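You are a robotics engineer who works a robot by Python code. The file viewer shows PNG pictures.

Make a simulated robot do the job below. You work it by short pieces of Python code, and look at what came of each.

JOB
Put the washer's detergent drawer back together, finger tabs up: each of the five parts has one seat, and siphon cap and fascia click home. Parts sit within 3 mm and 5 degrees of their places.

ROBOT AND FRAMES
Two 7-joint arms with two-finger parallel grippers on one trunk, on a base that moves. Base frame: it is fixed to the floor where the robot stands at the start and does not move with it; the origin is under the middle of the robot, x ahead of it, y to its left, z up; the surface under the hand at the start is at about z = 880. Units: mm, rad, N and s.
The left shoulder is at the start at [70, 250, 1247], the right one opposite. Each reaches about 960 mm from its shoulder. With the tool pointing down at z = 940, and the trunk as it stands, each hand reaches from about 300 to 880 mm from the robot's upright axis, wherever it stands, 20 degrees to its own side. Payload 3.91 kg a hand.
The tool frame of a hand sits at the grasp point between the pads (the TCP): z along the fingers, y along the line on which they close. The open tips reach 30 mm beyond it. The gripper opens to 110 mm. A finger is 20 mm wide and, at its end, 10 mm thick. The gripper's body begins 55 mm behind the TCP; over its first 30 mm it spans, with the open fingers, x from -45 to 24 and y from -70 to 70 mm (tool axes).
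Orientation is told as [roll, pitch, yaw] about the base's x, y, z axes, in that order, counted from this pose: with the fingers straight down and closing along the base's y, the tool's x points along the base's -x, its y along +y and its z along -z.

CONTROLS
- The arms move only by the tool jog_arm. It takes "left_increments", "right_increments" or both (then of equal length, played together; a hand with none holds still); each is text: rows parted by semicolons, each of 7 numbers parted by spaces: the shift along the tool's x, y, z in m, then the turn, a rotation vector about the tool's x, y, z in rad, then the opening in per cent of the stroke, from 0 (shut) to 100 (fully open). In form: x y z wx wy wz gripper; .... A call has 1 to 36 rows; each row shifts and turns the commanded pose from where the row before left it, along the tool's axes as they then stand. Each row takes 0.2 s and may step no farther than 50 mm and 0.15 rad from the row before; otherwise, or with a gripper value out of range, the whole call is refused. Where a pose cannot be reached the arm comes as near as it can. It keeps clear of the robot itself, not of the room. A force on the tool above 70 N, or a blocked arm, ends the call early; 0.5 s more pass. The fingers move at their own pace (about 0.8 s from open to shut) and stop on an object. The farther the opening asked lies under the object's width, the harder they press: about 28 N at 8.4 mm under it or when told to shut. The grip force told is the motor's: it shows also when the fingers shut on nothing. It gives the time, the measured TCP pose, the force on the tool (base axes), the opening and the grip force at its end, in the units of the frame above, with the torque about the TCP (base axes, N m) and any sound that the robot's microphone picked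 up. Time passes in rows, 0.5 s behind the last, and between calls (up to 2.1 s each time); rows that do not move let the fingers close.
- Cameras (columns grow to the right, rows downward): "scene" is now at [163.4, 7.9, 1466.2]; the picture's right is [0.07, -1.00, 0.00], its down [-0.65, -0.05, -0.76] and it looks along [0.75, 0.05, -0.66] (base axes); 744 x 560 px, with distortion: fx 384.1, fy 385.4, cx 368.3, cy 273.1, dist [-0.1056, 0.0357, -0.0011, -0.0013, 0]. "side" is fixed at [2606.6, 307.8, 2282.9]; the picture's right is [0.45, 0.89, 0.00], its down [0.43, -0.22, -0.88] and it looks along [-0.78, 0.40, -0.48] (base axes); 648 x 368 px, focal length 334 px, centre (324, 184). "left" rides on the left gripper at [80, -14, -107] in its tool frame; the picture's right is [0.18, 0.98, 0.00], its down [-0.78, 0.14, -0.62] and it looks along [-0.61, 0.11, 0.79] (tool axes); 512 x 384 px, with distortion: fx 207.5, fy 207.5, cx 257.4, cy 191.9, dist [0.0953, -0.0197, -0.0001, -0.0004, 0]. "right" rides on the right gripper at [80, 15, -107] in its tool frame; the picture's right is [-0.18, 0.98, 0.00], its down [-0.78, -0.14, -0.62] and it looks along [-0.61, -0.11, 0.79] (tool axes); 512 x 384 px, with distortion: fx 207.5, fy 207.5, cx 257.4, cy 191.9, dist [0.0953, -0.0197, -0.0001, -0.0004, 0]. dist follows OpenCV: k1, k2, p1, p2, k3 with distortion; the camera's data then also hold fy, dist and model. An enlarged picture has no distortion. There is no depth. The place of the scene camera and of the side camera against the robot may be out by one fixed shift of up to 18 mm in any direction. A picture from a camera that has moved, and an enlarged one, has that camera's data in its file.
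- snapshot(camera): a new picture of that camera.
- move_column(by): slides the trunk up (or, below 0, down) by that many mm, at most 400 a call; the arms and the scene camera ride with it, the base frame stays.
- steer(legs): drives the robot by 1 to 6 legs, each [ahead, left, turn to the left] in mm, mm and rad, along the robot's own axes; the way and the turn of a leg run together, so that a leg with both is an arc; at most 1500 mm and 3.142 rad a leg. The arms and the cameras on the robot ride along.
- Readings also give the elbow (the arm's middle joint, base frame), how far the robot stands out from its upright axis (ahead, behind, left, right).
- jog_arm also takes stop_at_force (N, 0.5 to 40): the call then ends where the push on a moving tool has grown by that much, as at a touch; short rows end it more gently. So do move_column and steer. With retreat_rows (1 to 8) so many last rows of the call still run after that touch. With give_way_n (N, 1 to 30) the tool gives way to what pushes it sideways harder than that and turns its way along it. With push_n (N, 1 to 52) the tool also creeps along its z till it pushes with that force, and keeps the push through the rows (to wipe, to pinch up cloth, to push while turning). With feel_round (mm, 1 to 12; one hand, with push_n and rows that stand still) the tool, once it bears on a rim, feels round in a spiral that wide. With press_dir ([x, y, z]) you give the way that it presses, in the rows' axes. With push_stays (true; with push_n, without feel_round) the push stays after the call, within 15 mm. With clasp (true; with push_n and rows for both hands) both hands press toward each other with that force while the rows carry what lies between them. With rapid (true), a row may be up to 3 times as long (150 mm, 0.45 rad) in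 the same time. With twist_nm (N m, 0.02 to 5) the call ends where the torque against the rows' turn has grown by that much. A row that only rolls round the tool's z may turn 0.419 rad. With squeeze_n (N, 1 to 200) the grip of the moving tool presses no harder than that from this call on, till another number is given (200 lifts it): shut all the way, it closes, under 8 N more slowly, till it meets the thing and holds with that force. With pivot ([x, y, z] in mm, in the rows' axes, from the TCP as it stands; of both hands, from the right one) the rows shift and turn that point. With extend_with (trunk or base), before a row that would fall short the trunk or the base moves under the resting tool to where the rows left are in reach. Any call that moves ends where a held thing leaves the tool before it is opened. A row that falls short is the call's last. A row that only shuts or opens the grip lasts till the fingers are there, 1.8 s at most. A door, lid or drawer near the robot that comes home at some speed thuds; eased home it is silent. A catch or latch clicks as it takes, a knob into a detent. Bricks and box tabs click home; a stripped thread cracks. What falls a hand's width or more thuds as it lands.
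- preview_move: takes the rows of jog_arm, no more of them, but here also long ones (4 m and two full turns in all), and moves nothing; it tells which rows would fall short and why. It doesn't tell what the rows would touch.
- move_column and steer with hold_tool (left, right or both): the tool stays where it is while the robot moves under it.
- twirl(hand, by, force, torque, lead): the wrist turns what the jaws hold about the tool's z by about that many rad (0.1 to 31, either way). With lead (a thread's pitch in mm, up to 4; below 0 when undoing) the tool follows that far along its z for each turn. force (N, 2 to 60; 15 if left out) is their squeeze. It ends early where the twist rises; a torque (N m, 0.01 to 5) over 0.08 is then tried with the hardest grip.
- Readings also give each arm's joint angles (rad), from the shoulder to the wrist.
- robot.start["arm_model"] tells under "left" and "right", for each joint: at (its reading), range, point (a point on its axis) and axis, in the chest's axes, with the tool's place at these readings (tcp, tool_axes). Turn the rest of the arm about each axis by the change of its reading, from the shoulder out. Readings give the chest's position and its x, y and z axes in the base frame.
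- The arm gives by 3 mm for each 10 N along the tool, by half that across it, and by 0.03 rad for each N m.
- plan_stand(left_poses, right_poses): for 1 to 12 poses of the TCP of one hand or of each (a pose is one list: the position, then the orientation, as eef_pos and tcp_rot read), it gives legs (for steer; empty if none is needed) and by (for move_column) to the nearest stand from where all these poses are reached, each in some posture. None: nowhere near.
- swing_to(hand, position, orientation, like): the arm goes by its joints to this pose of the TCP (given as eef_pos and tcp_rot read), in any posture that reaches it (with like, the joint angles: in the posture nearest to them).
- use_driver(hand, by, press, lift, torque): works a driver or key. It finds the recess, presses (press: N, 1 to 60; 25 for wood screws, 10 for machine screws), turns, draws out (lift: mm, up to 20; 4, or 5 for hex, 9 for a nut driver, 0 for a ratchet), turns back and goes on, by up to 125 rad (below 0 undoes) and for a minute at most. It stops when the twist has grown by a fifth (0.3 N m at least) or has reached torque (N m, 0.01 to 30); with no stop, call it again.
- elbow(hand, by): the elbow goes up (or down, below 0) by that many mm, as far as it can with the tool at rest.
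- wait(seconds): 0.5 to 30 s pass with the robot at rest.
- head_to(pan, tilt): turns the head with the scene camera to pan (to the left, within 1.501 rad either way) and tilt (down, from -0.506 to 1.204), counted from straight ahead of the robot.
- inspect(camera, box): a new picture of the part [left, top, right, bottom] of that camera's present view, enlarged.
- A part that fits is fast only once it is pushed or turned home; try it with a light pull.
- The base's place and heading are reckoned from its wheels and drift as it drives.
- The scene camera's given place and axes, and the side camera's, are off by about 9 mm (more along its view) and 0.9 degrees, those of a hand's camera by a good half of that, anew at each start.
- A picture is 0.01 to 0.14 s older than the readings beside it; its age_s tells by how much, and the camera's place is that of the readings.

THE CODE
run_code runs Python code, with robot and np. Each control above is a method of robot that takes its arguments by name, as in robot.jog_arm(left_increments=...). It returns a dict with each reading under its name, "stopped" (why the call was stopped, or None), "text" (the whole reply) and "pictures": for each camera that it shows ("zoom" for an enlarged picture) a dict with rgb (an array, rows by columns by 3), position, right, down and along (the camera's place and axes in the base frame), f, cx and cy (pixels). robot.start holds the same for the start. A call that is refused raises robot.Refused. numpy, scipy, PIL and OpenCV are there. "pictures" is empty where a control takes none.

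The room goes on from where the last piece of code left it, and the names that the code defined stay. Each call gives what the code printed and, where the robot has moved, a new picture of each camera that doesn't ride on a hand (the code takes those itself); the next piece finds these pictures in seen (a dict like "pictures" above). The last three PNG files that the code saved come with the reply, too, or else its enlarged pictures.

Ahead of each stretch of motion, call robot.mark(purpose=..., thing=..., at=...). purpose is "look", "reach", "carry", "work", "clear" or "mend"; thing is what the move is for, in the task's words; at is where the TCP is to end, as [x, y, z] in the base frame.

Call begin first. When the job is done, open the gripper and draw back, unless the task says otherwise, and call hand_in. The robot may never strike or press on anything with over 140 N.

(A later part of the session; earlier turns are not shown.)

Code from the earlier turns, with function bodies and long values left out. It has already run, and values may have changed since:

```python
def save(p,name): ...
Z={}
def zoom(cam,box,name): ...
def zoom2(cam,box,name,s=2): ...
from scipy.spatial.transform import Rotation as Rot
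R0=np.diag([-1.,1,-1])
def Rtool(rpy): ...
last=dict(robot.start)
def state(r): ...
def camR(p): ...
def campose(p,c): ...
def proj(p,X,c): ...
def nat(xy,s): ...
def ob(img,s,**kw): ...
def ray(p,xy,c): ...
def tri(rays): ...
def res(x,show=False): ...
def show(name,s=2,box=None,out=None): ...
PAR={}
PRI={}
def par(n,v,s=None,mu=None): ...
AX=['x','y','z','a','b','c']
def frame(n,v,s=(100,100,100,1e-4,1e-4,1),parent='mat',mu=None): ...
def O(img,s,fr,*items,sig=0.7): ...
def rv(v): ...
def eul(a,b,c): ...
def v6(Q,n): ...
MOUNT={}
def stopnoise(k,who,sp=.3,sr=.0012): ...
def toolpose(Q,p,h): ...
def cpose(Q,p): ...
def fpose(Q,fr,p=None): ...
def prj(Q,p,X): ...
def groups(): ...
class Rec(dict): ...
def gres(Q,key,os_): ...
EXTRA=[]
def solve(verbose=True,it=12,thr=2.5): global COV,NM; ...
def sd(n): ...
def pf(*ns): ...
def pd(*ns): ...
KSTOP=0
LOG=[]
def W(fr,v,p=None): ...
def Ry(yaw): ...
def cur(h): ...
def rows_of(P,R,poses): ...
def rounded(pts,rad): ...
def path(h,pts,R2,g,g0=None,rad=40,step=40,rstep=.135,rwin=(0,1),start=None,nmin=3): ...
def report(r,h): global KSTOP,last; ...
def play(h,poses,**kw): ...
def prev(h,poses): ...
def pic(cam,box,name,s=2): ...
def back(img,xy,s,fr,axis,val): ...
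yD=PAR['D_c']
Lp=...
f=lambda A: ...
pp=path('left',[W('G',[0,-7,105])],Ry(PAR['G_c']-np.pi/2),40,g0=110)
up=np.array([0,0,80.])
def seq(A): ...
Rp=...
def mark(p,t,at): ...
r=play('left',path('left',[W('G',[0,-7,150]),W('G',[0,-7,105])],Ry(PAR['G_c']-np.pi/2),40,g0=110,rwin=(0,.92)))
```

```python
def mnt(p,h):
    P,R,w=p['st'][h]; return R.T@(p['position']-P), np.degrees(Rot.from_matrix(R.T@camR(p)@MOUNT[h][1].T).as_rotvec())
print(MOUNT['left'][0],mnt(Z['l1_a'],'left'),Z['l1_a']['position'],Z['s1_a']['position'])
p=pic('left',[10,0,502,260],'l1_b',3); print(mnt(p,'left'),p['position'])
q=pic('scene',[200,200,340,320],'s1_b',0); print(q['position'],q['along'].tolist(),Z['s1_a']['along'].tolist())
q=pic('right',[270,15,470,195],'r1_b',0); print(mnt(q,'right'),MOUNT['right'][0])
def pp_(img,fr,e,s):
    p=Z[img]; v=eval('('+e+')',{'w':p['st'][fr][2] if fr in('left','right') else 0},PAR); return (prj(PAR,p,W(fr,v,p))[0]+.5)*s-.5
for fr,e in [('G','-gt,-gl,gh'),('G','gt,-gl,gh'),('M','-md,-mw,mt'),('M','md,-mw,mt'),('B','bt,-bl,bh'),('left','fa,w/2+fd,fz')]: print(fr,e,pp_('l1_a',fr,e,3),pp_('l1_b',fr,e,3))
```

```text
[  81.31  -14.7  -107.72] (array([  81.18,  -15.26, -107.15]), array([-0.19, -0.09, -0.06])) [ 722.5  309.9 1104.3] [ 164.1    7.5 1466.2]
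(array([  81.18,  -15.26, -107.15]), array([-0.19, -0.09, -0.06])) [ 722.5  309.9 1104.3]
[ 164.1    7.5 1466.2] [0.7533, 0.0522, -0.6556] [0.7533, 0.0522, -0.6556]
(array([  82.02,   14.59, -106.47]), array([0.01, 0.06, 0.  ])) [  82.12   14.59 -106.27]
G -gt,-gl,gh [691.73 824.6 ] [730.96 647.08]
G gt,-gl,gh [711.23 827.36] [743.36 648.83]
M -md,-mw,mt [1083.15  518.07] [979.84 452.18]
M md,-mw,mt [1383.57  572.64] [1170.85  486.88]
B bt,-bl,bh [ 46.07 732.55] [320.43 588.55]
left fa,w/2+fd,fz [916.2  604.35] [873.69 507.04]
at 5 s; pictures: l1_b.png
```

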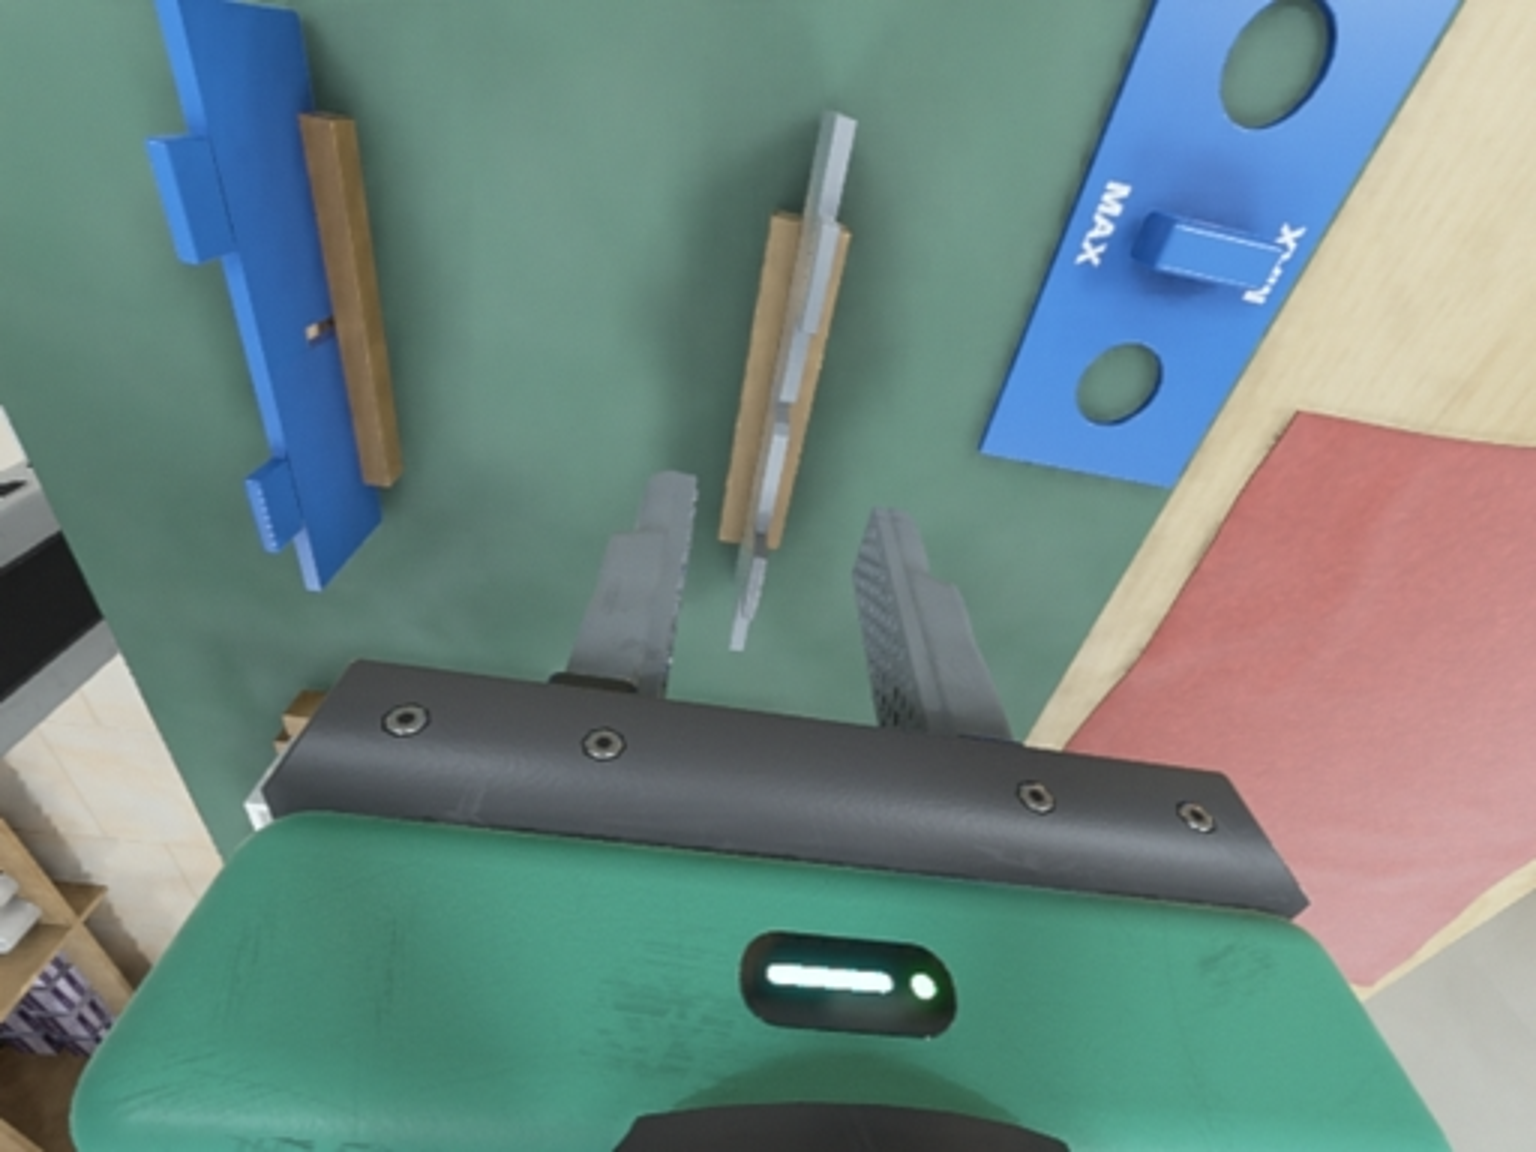

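```python
for h in ['left','right']:
    for i,a in enumerate(AX): par(f'm{h}_{a}',0,30 if i<3 else .1)
LINKED=set()
def link(img):
    p=Z[img]; c=p['cam']; k=p['k']
    if (c,k) in LINKED: return
    LINKED.add((c,k))
    if c=='scene':
        if k: stopnoise(k,'cscene',.4,.0006)
        return
    if c=='side': return
    stopnoise(k,'t'+c); stopnoise(k,'c'+c,.3,.001)
    for a in 'abc': PRI[f'nt{c}{k}_{a}']=(0,.002)
    def f(Q,p=p,c=c):
        P,R=toolpose(Q,p,c); Pc,Rc=cpose(Q,p); m=v6(Q,'m'+c)
        E=(R@MOUNT[c][1]@rv(m[3:])).T@Rc
        return np.r_[(R.T@(Pc-P)-MOUNT[c][0]-m[:3])/.02,np.array([E[2,1]-E[1,2],E[0,2]-E[2,0],E[1,0]-E[0,1]])/2/1e-4]
    EXTRA.append(f)
for h,i in [('left','l0_fing'),('right','r0_fing')]:
    P,R=toolpose(PAR,Z[i],h); Pc,Rc=cpose(PAR,Z[i])
    for a,v in zip(AX,np.r_[R.T@(Pc-P)-MOUNT[h][0],Rot.from_matrix((R@MOUNT[h][1]).T@Rc).as_rotvec()]): PAR[f'm{h}_{a}']=v
for i in ['l0_fing','r0_fing','l1_a','s1_a']: link(i)
O('l1_a',3,'G','-gt,-gl,gh',(690,828),'gt,-gl,gh',(710,830),'-gt,gs+gsc,gh',(769,437),'gt,gs+gsc,gh',(794,441),'-gt,gs-gsc,gh',(759,489),'gt,gs-gsc,gh',(783,493),sig=.5)
O('l1_a',3,'M','-md,-mw,mt',(1086,518),'md,-mw,mt',(1384,574),sig=.5)
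O('l1_a',3,'B','bt,-bl,bh',(48,737),'-bt,-bl,bh',(24,734),sig=.5)
O('l1_b',3,'G','gt,gl,gh',(857,120),sig=.5)
O('l1_a',3,'left','fa,w/2+fd,fz',(915,605),'-fa,w/2+fd,fz',(882,713),'sx,-s2,sz',(180,938),'sx,-s1,sz',(491,977),'sx,s1,sz',(1171,1061),'sx,s2,sz',(1423,1091))
O('s1_a',2,'G','-gt,gl,gh',(478,711),'gt,gl,gh',(490,699),'-gt,-gl,gh',(1044,892),'gt,-gl,gh',(1054,879))
O('s1_a',2,'M','-md,mw,mt',(504,602),'-md,-mw,mt',(987,751),'md,-mw,mt',(1131,582))
O('s1_a',2,'left','fa,w/2+fd,fz',(786,625),'-fa,w/2+fd,fz',(866,650),sig=1)
solve(); pf('cscene','cleft','D','B','G','M','ntleft0','ncleft0','ntleft1','ncleft1','ncscene1'); pd('z0','gl','bl','W'); print(sd('z0'))
def rel(fr,h,img):
    P,R=toolpose(PAR,Z[img],h); Pf,Rf=fpose(PAR,fr,Z[img]); return Rf.T@(P-Pf),np.degrees(Rot.from_matrix(Rf.T@R@R0.T).as_euler('xyz'))
print(rel('G','left','l1_a'))
```

```text
rms 0.6477537944487732
  out ('s_front', 'D') Tf+Tc,-Tw+Tc,Tt [ 2.7  -1.29]
cscene [4.64 8.02 6.96] [ 0.2   0.03 -0.66] +- [0.47 0.49 0.56] [0.04 0.04 0.04]
cleft [-2.85  3.35 -9.35] [ 0.15  0.56 -0.24] +- [0.31 0.41 0.49] [0.07 0.06 0.07]
D [465.94  52.93   0.  ] [  0.    -0.   -18.67] +- [0.27 0.25 0.01] [0.01 0.01 0.06]
B [588.15 276.2    0.  ] [  0.     0.05 -18.7 ] +- [0.31 0.26 0.01] [0.01 0.17 0.08]
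G [712.31 236.74  -0.  ] [  0.     0.06 -18.72] +- [0.33 0.26 0.01] [0.01 0.25 0.09]
M [831.09 260.85  -0.  ] [  0.    -0.   -18.63] +- [0.43 0.32 0.01] [0.01 0.01 0.09]
ntleft0 [-0.05 -0.1   0.04] [-0.08  0.07  0.01] +- [0.23 0.22 0.22] [0.06 0.08 0.07]
ncleft0 [ 0.15 -0.09 -0.14] [ 0.01 -0.01  0.02] +- [0.25 0.26 0.25] [0.05 0.05 0.05]
ntleft1 [-0.11  0.12 -0.09] [-0.03 -0.09  0.03] +- [0.23 0.23 0.24] [0.08 0.07 0.07]
ncleft1 [0.12 0.11 0.14] [ 0.01  0.01 -0.02] +- [0.26 0.25 0.25] [0.05 0.05 0.05]
ncscene1 [-0.02 -0.   -0.07] [ 0.  0. -0.] +- [0.35 0.32 0.35] [0.03 0.02 0.03]
{'z0': np.float64(891.6), 'gl': np.float64(71.9), 'bl': np.float64(69.4), 'W': np.float64(73.9)}
0.5411051287049812
(array([  0.93,  -8.12, 105.16]), array([  0.04,   0.23, -90.  ]))
at 5 s; pictures: none, as the robot has not moved
```

```python
def cur(h):
    P,R,w=state(last)[h]; n=v6(PAR,f'nt{h}{KSTOP}'); return P+n[:3],rv(n[3:])@R,w
def where(fr,h):
    P,R,w=cur(h); Pf,Rf=fpose(PAR,fr); o=Rf.T@(P-Pf),np.degrees(Rot.from_matrix(Rf.T@R@R0.T).as_euler('xyz')); print('tool in',fr,*o); return o
Rg=Ry(PAR['G_c']-np.pi/2); T=W('G',[0,-8,48])
play('left',path('left',[T],Rg,24,g0=40,step=20)); where('G','left')
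P,R,w=cur('left')
play('left',[(P,R,0)]); where('G','left')
pic('left',[110,0,410,250],'l3_a',3)
pic('scene',[215,230,335,320],'s3_a',2);
```

```text
stop 2 t 6.3 stopped: None
{'eef_pos': [709.0, 230.8, 940.4], 'tcp_rot': [0.002, -0.005, -1.899], 'force': [0.3, 0.3, 0.4], 'moment': [-0.02, 0.01, 0.01], 'gripper_width': 24.0, 'gripper_force': 0.1, 'joint angles': [1.386, 0.576, -1.557, 1.265, 1.45, -1.436, -1.203], 'elbow': [410.7, 450.0, 1182.6]} chest [5.2, 1.2, 1246.5]
EXTRA {"left joints allow a turn about the tool's z of": [1.745, -4.189]}
tool in G [-1.28 -6.69 48.85] [  0.18  -0.29 -90.09]
stop 3 t 6.8 stopped: None
{'eef_pos': [708.9, 230.5, 940.3], 'tcp_rot': [0.0, -0.005, -1.899], 'force': [-0.4, -0.5, 0.5], 'mean force': [-0.03, 0.1, 0.47], 'moment': [-0.03, -0.01, 0.01], 'gripper_width': 2.9, 'gripper_force': 28.1, 'joint angles': [1.386, 0.576, -1.555, 1.265, 1.45, -1.436, -1.203], 'elbow': [409.2, 448.8, 1183.8]} chest [5.2, 1.1, 1246.5]
EXTRA {'left_mean force': [-0.03, 0.1, 0.47], 'right_mean force': [-0.01, 0.22, 0.21], "left joints allow a turn about the tool's z of": [1.745, -4.189]}
tool in G [-1.28 -7.01 48.75] [  0.06  -0.29 -90.09]
at 7 s; pictures: scene, side, l3_a.png, s3_a.png
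```

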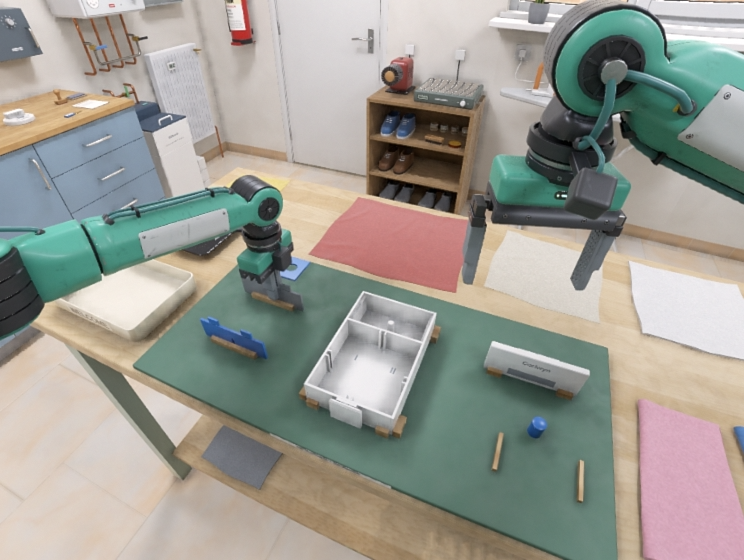

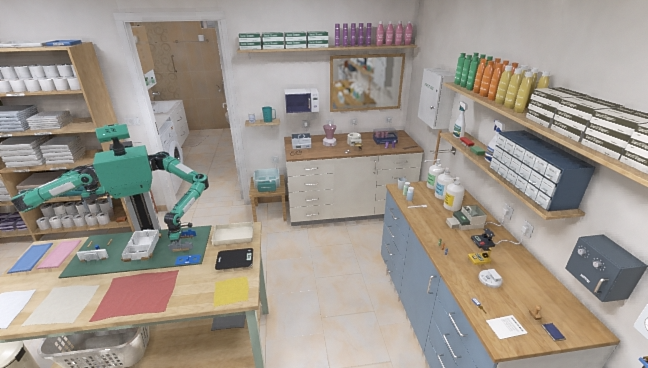

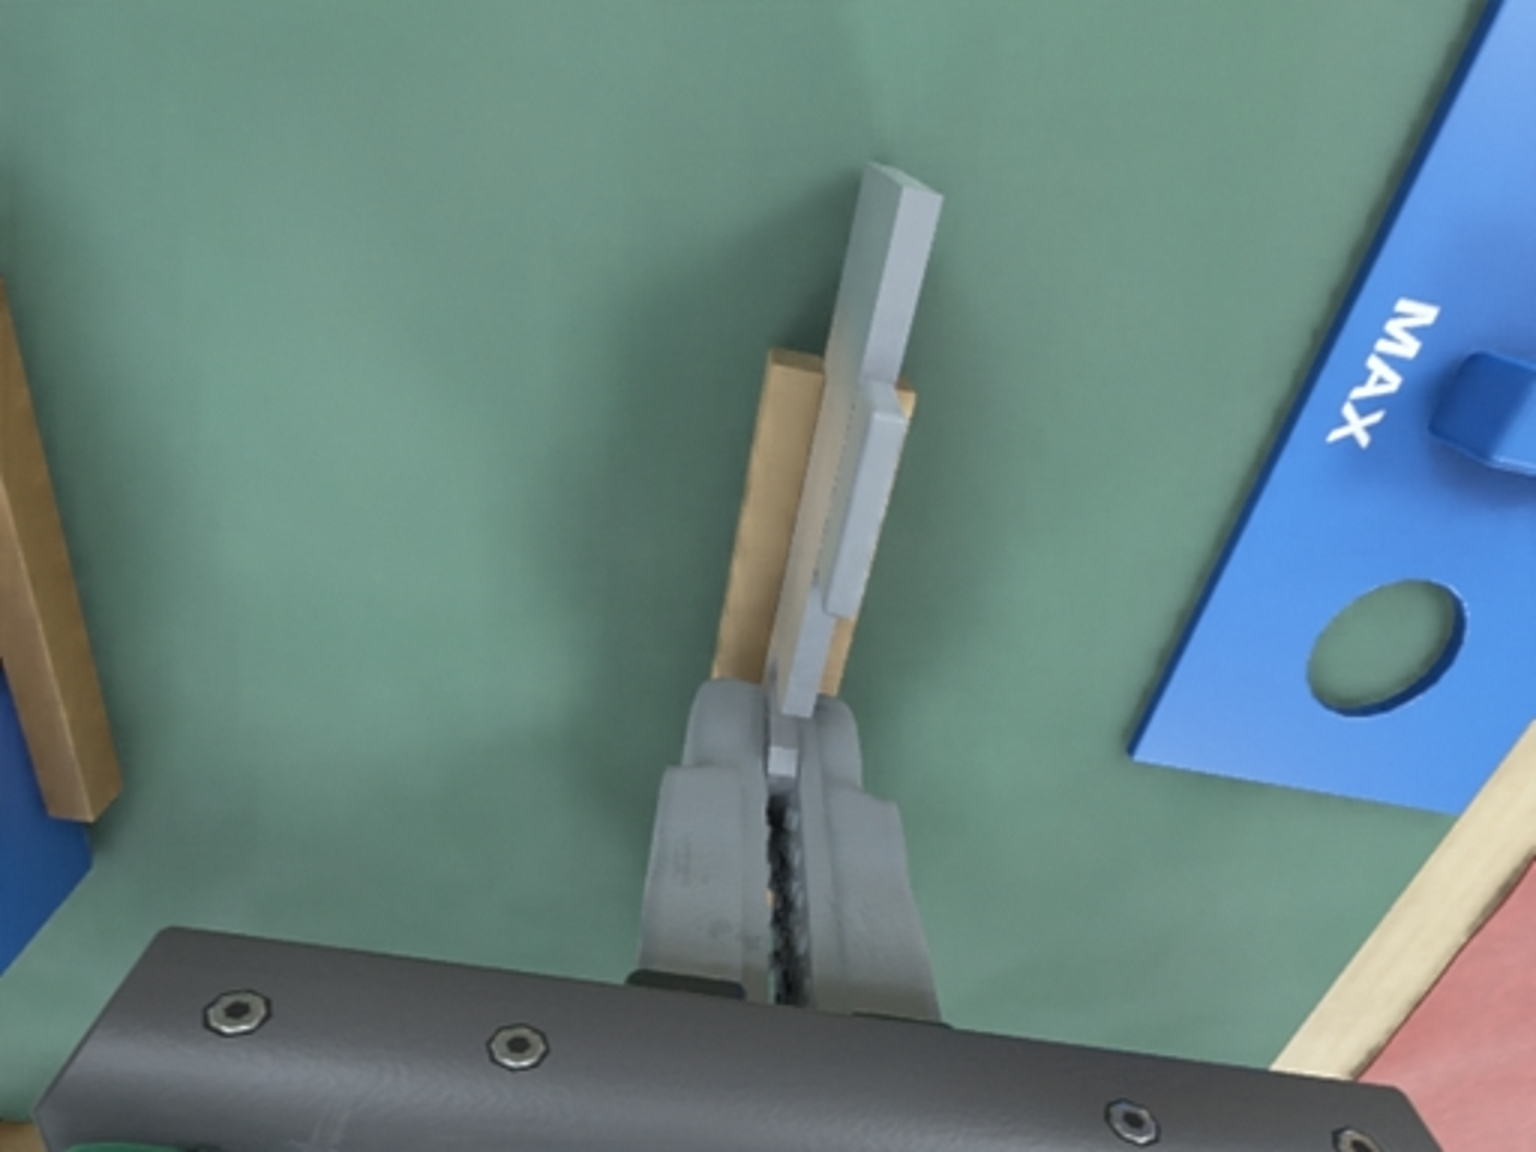

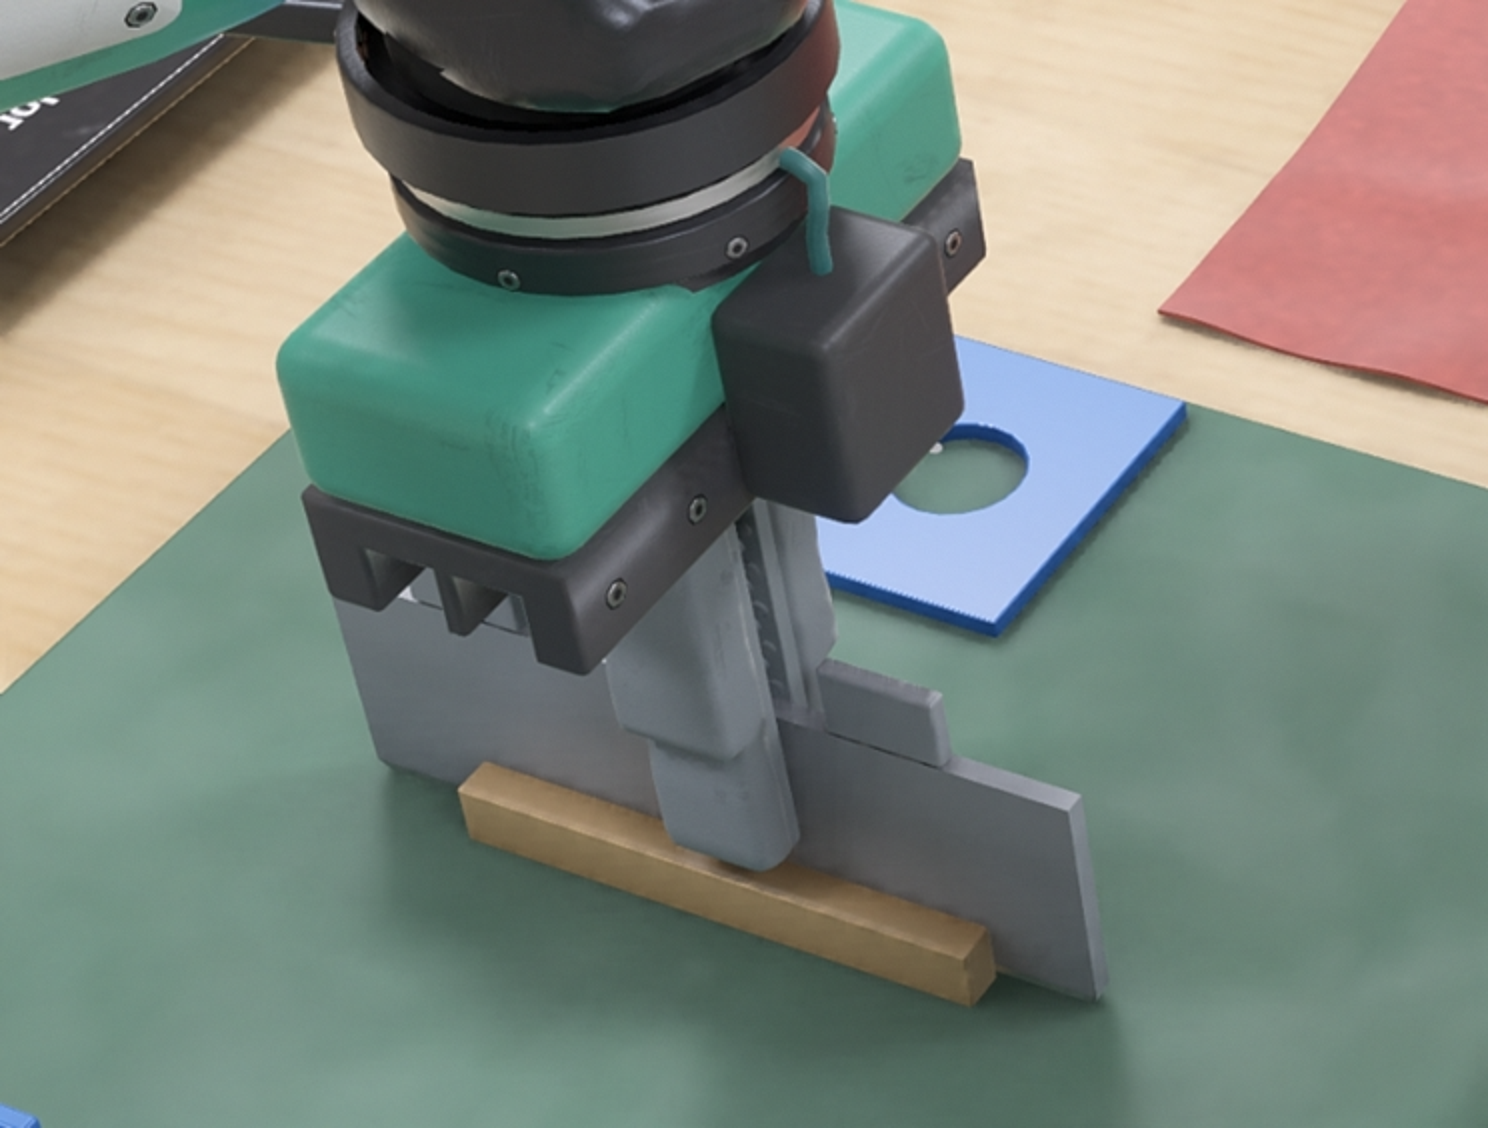

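```python
# commanded pose bookkeeping
Pm,Rm=toolpose(PAR,Z['l1_a'],'left')
P1=pp[-1][0]; R1=pp[-1][1]
CMD={'left':(P1+R1@Rm.T@(T-Pm),R1@Rm.T@Rg,0),'right':state(robot.start)['right']}
print(CMD['left'][0],cur('left')[0])
def go(h,pts,R2,g,g0=None,extra=(),pk={},**kw):
    poses=path(h,pts,R2,g,g0,start=CMD[h],**pk)+list(extra)
    return run(h,poses,**kw)
def run(h,poses,**kw):
    P,R,w=CMD[h]; r=robot.jog_arm(**{h+'_increments':rows_of(P,R,poses)},**kw); report(r,h)
    CMD[h]=poses[-1]
    if r['stopped'] or 'push_n' in kw or 'give_way_n' in kw: CMD[h]=(*cur(h)[:2],poses[-1][2])
    print('err vs cmd',cur(h)[0]-poses[-1][0],np.degrees(Rot.from_matrix(cur(h)[1]@poses[-1][1].T).as_rotvec()))
    return r
def held(n,fr,h,img,s=(.4,.2,.5,.004,.004,.004),centre=True):
    P,R=toolpose(PAR,Z[img],h); Pf,Rf=fpose(PAR,fr); t=R.T@(Pf-P); e=Rot.from_matrix(R.T@Rf).as_euler('xyz'); print(t,np.degrees(e)); return t,e
link('l3_a');link('s3_a')
O('l3_a',3,'M','-md,-mw,mt',(1133,758),'md,-mw,mt',(1458,815),sig=.5)
O('s3_a',2,'M','-md,-mw,mt',(997,624),'md,-mw,mt',(1186,402))
O('s3_a',2,'left','-sx,-s2,sz',(617,594),'-sx,-s1,sz',(698,509),'-sx,s2,sz',(953,243),sig=1)
solve()
t,e=held('Gh','G','left','l3_a')
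frame('Gh',[t[0],0,t[2],e[0],0,np.pi/2],(.4,.3,.5,.004,.004,.004),parent='left')
O('l3_a',3,'Gh','gt,gl,gh',(943,197),'-gt,gl,gh',(903,187),'-gt,gs+gsc,gh',(782,712),'gt,gs+gsc,gh',(812,717),sig=.5)
O('s3_a',2,'Gh','-gt,-gl,gh',(1070,811),'gt,-gl,gh',(1082,794))
solve(); pf('Gh','D','ntleft3','ncleft3'); pd('z0')
def tool_for(n,fr,pos,yaw):
    v=v6(PAR,n); Rh=eul(*v[3:]); Pf,Rf=fpose(PAR,fr); Ro=Rf@eul(0,0,yaw); R=Ro@Rh.T
    return Pf+Rf@np.array(pos,float)-R@v[:3],R
ug=(PAR['t']+PAR['Lm'])/2
Pt,Rt=tool_for('Gh','D',[ug,0,56],np.pi/2); Pe,_=tool_for('Gh','D',[ug,0,PAR['zf']],np.pi/2)
ez=np.array([0,0,1.])
mark('carry','grey divider',Pe)
go('left',[CMD['left'][0]+85*ez,Pt+35*ez,Pt],Rt,0,pk=dict(rwin=(.15,.93),step=32))
pic('left',[110,0,410,250],'l4_a',3)
pic('scene',[290,290,440,430],'s4_a',2);
```

```text
[709.53 230.65 939.61] [708.9 230.5 940.3]
rms 0.640866100390275
  out ('s_front', 'D') Tf+Tc,-Tw+Tc,Tt [ 2.7  -1.29]
  out ('s_front', 'D') Tb-Tc,-Tw+Tc,Tt [1.09 1.75]
[ 7.85  0.89 49.24] [-179.77   -0.15   90.01]
rms 0.632070109771147
  out ('s_front', 'D') Tf+Tc,-Tw+Tc,Tt [ 2.7  -1.29]
  out ('s_front', 'D') Tb-Tc,-Tw+Tc,Tt [1.09 1.75]
Gh [ 7.66  0.07 49.12] [-179.82   -0.03   89.88] +- [0.21 0.19 0.36] [0.18 0.2  0.12]
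D [465.69  52.94   0.  ] [  0.    -0.   -18.66] +- [0.24 0.23 0.01] [0.01 0.01 0.05]
ntleft3 [-0.09 -0.56  0.26] [ 0.02 -0.09  0.12] +- [0.21 0.2  0.22] [0.07 0.06 0.07]
ncleft3 [ 0.5   0.8  -0.02] [ 0.04 -0.03  0.02] +- [0.23 0.22 0.23] [0.05 0.05 0.05]
{'z0': np.float64(891.2)}
stop 4 t 11.2 stopped: None
{'eef_pos': [544.6, 24.9, 997.2], 'tcp_rot': [-0.003, -0.004, -0.332], 'force': [-0.6, -0.7, -0.6], 'moment': [-0.02, 0.02, -0.02], 'gripper_width': 2.9, 'gripper_force': 28.2, 'joint angles': [1.421, 0.391, -1.534, 1.756, 1.426, -1.571, 1.028], 'elbow': [445.3, 385.5, 1190.0]} chest [5.6, -0.8, 1247.3]
EXTRA {"left joints allow a turn about the tool's z of": [4.014, -1.92]}
err vs cmd [-0.75 -1.02  0.84] [-0.21  0.02 -0.24]
at 11 s; pictures: scene, side, l4_a.png, s4_a.png
```

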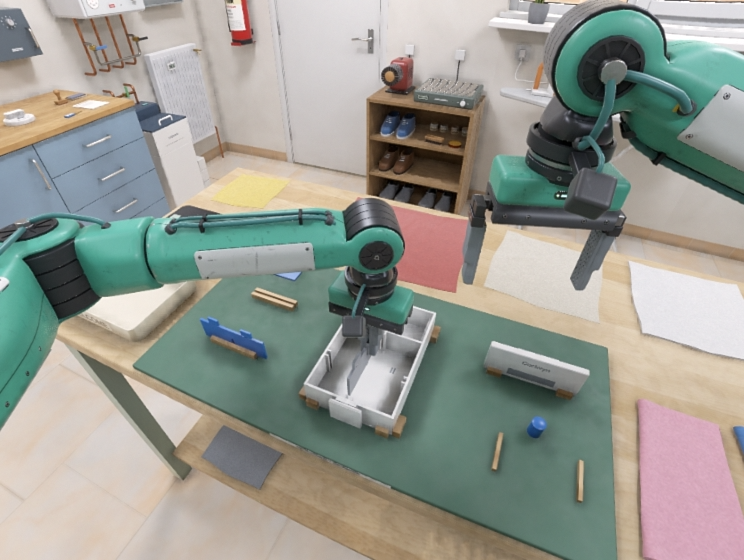

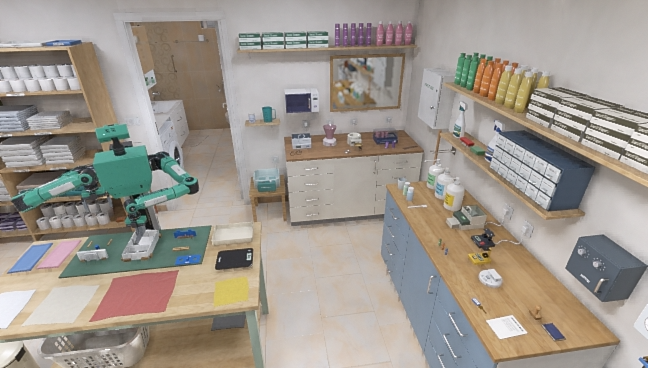

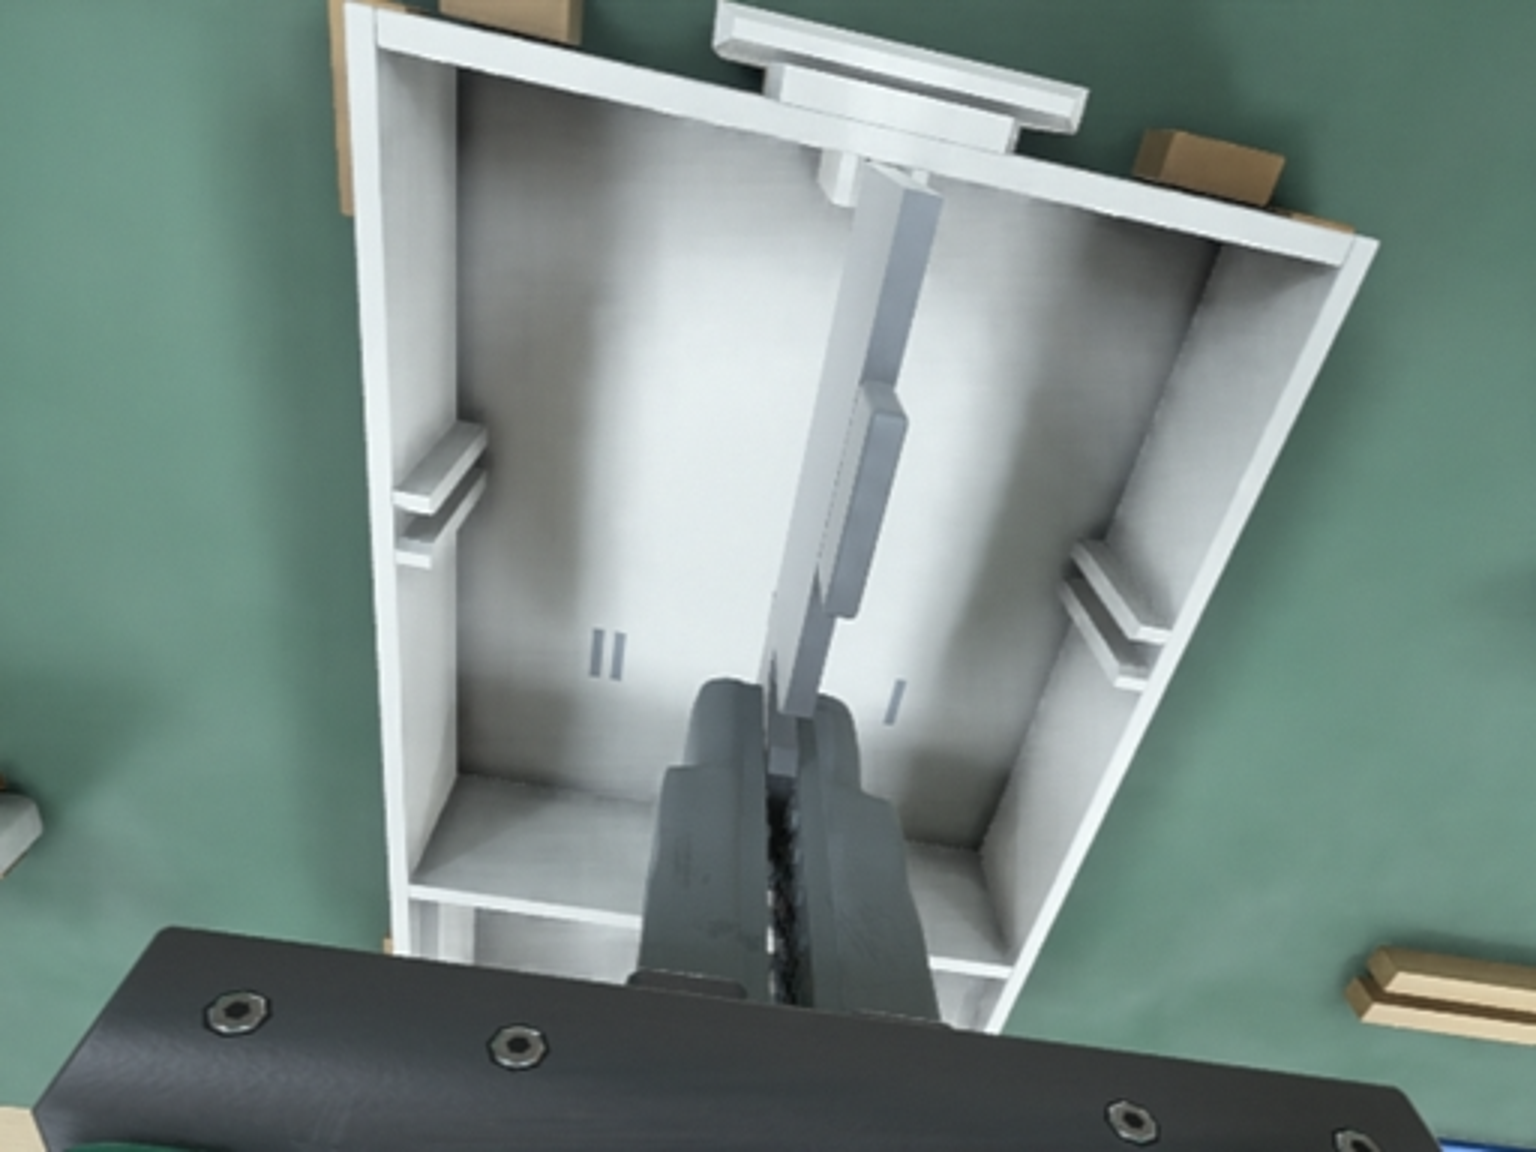

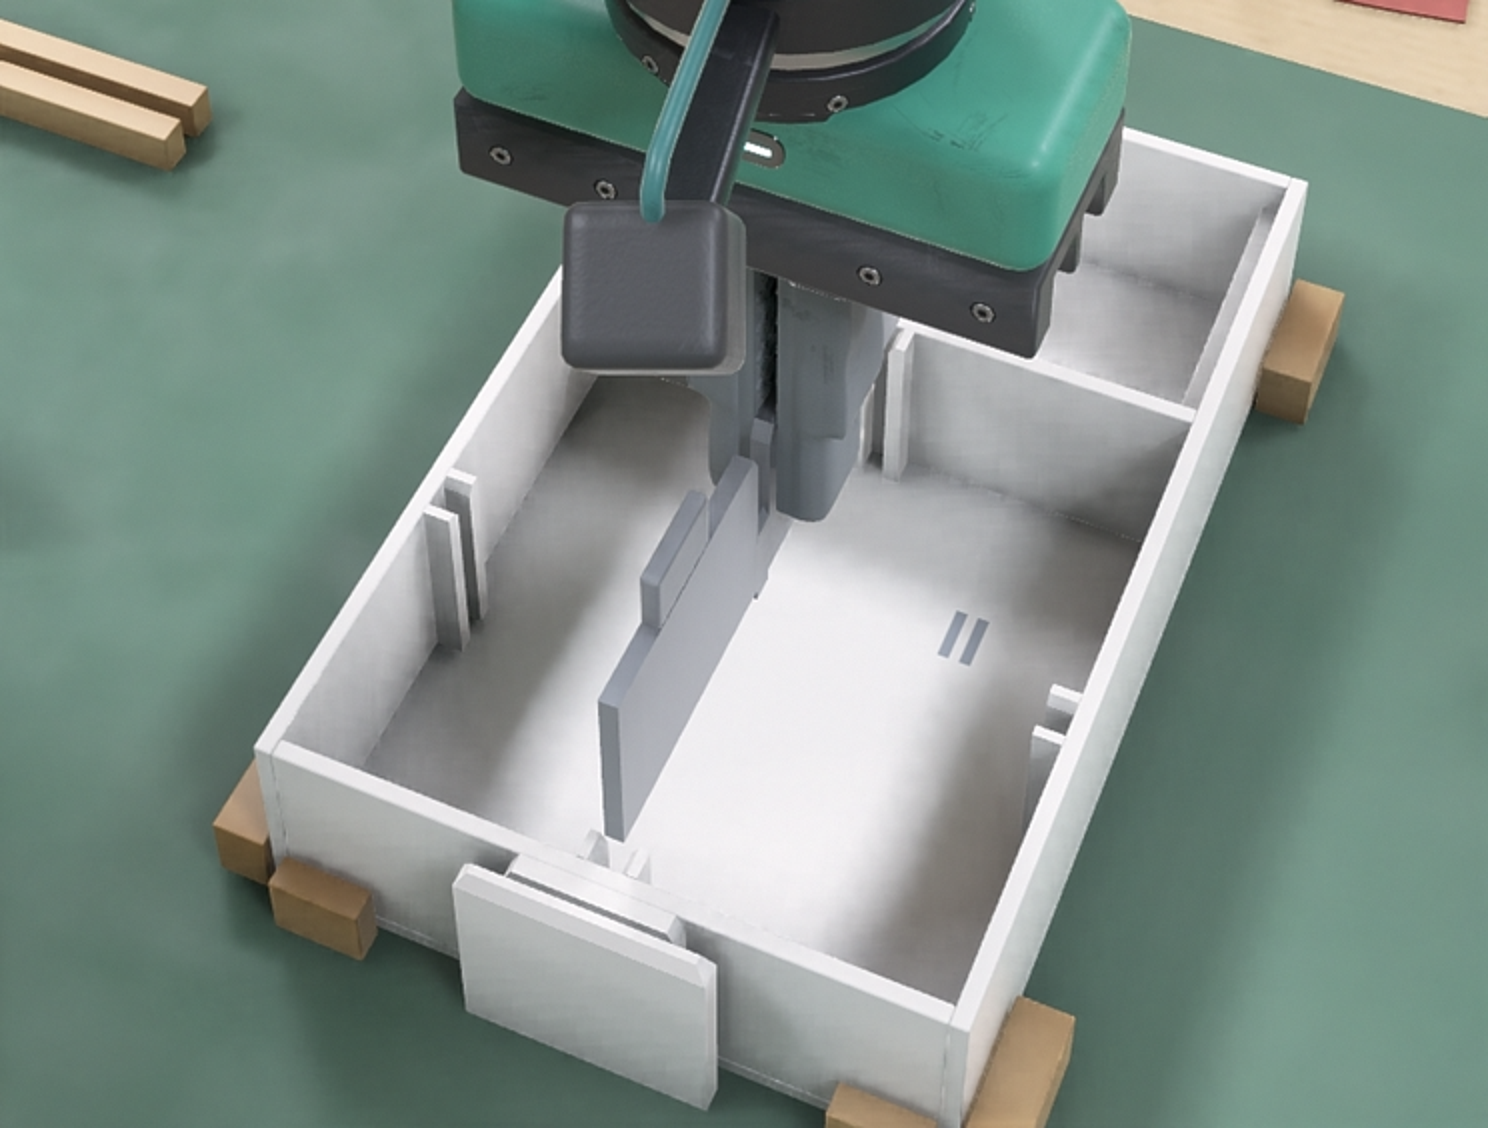

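```python
def loosen():
    for n in PAR:
        if n[:2] in('nt','nc') and n[-2:] in('_x','_y','_z'): PRI[n]=(0,.45)
link('l4_a');link('s4_a');loosen()
O('l4_a',3,'D','t,-W+t,H',(378,46),'t,W-t,H',(1341,265),'0,W,H',(1380,241),'Lm,-W+t,H',(409,884),'Lm+t,-W+t,H',(409,898),'Lm,W-t,H',(1010,966),'Iu,Iv,zf',(895,702),'Iu,IIa,zf',(618,656),'Iu,IIb,zf',(597,653),'uc+g+rt,-W+t+rd,Hr',(431,568),'uc+g+rt,W-t-rd,Hr',(1114,686),sig=.5)
O('l4_a',3,'Gh','gt,gl,gh',(943,197),'-gt,gl,gh',(904,187),'-gt,gs+gsc,gh',(782,712),'gt,gs+gsc,gh',(812,717),sig=.5)
O('s4_a',2,'D','0,W,H',(255,749),'t,W-t,H',(280,740),'0,-W,H',(970,1032),'t,-W+t,H',(955,1007),'L,-W,H',(1307,182),'Lm,-W+t,H',(1191,423),'Iu,IIa,zf',(952,635),'Iu,IIb,zf',(974,642))
O('s4_a',2,'Gh','gt,gl,gh',(598,702),'-gt,gl,gh',(618,710),'-gt,gs+gsc,gh',(752,461),'gt,gs+gsc,gh',(734,455))
O('s4_a',2,'left','sx,s2,sz',(501,156),'sx,s1,sz',(604,189),'sx,-s1,sz',(869,275),'sx,-s2,sz',(983,313))
solve(); pf('Gh','D','ntleft4','ncleft4','ncscene4'); pd('z0','t','Lm','gl','uc','gs','H','W')
def relf(a,b,img):
    P,R=fpose(PAR,a,Z[img]); Pf,Rf=fpose(PAR,b,Z[img]); o=Rf.T@(P-Pf),np.degrees(Rot.from_matrix(Rf.T@R).as_euler('xyz')); print(a,'in',b,*o); return o
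relf('Gh','D','l4_a'); print((PAR['t']+PAR['Lm'])/2)
pic('right',[330,20,440,170],'r4_a',3);
```

```text
rms 0.6135768935944106
  out ('s_front', 'D') Tf+Tc,-Tw+Tc,Tt [ 2.67 -1.28]
  out ('s_front', 'D') t+rd,g+rt,Hr [-1.86 -0.37]
Gh [ 7.72  0.06 49.12] [-179.77   -0.02   89.89] +- [0.19 0.18 0.35] [0.15 0.2  0.1 ]
D [465.82  53.29   0.  ] [  0.    -0.   -18.67] +- [0.26 0.25 0.01] [0.01 0.01 0.05]
ntleft4 [-0.23 -0.42  0.22] [ 0.05  0.03 -0.  ] +- [0.23 0.22 0.27] [0.06 0.06 0.06]
ncleft4 [-0.16 -0.64  0.2 ] [-0.05  0.01 -0.  ] +- [0.31 0.3  0.28] [0.04 0.05 0.04]
ncscene4 [-0.11 -0.01 -0.14] [-0.    0.   -0.01] +- [0.31 0.28 0.35] [0.03 0.03 0.03]
{'z0': np.float64(891.3), 't': np.float64(3.9), 'Lm': np.float64(149.2), 'gl': np.float64(71.9), 'uc': np.float64(69.0), 'gs': np.float64(7.5), 'H': np.float64(49.4), 'W': np.float64(73.9)}
Gh in D [76.08 -2.16 56.97] [ 0.04  0.16 89.75]
76.56933733113023
at 11 s; pictures: r4_a.png
```

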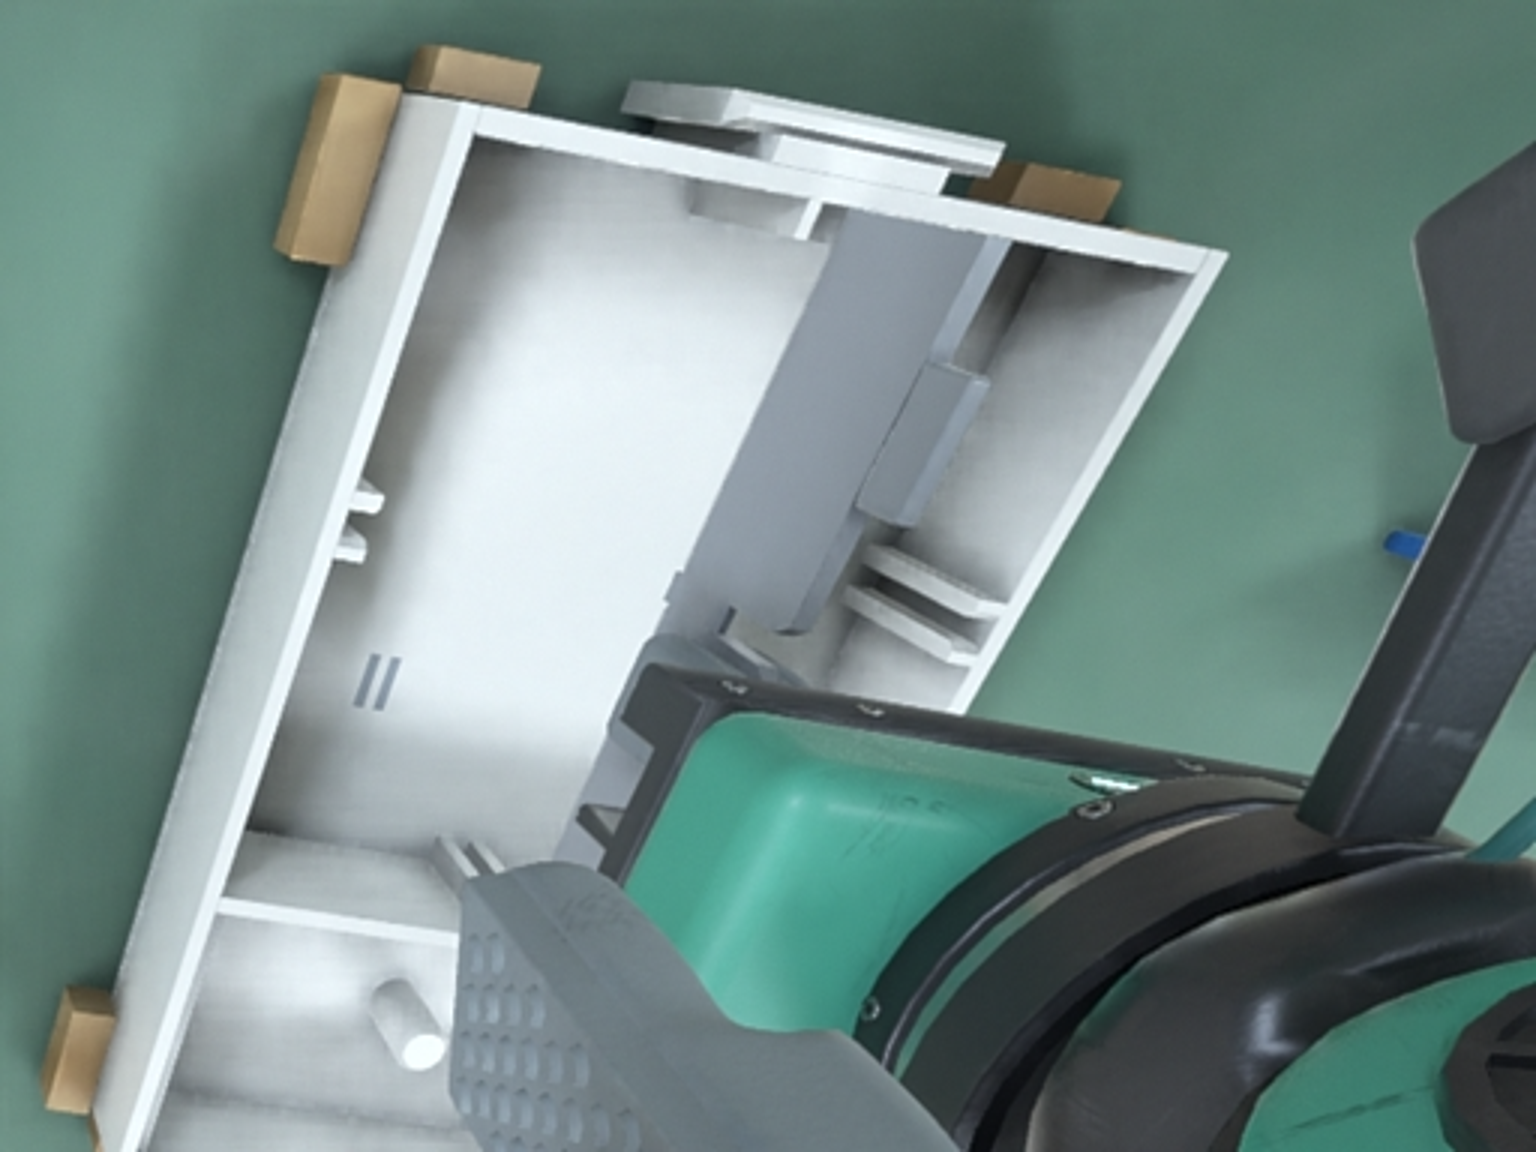

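```python
def corrected(h,n,fr,pos,yaw,gain=.8):
    # commanded pose that puts held frame n at pos, given the present error between command and estimate
    Pt,Rt=tool_for(n,fr,pos,yaw); P,R,w=cur(h); Pc,Rc,_=CMD[h]
    return Pt+gain*(Pc-P), rv(gain*Rot.from_matrix(Rc@R.T).as_rotvec())@Rt
def heldin(h,n,fr):
    P,R,w=cur(h); v=v6(PAR,n); P=P+R@v[:3]; R=R@eul(*v[3:]); Pf,Rf=fpose(PAR,fr); o=Rf.T@(P-Pf),np.degrees(Rot.from_matrix(Rf.T@R).as_euler('xyz')); print(n,'in',fr,*o); return o
Pa,Ra=corrected('left','Gh','D',[ug,0,53],np.pi/2)
print(Pa-CMD['left'][0])
poses=[(Pa,Ra,0)]+[(Pa-d*ez,Ra,0) for d in [2,4,7,11,16,21,26,31,36,41,45,48,50,51.5]]
r=run('left',poses,stop_at_force=8); heldin('left','Gh','D')
pic('left',[110,0,410,250],'l5_a',2)
pic('scene',[290,290,440,430],'s5_a',2);
```

```text
[ 0.92  1.5  -3.75]
stop 5 t 14.6 stopped: None
{'eef_pos': [545.4, 25.5, 944.1], 'tcp_rot': [0.004, -0.006, -0.326], 'force': [-1.1, 0.6, 4.6], 'moment': [-0.02, -0.01, 0.03], 'gripper_width': 2.9, 'gripper_force': 27.8, 'joint angles': [1.356, 0.386, -1.593, 1.724, 1.347, -1.501, 1.026], 'elbow': [440.9, 383.4, 1166.7]} chest [5.3, -0.8, 1247.8]
EXTRA {"left joints allow a turn about the tool's z of": [4.014, -2.269]}
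err vs cmd [-0.86 -1.92  2.99] [ 0.03 -0.14 -0.09]
Gh in D [76.87 -0.59  3.63] [-0.12 -0.2  90.1 ]
at 15 s; pictures: scene, side, l5_a.png, s5_a.png
```

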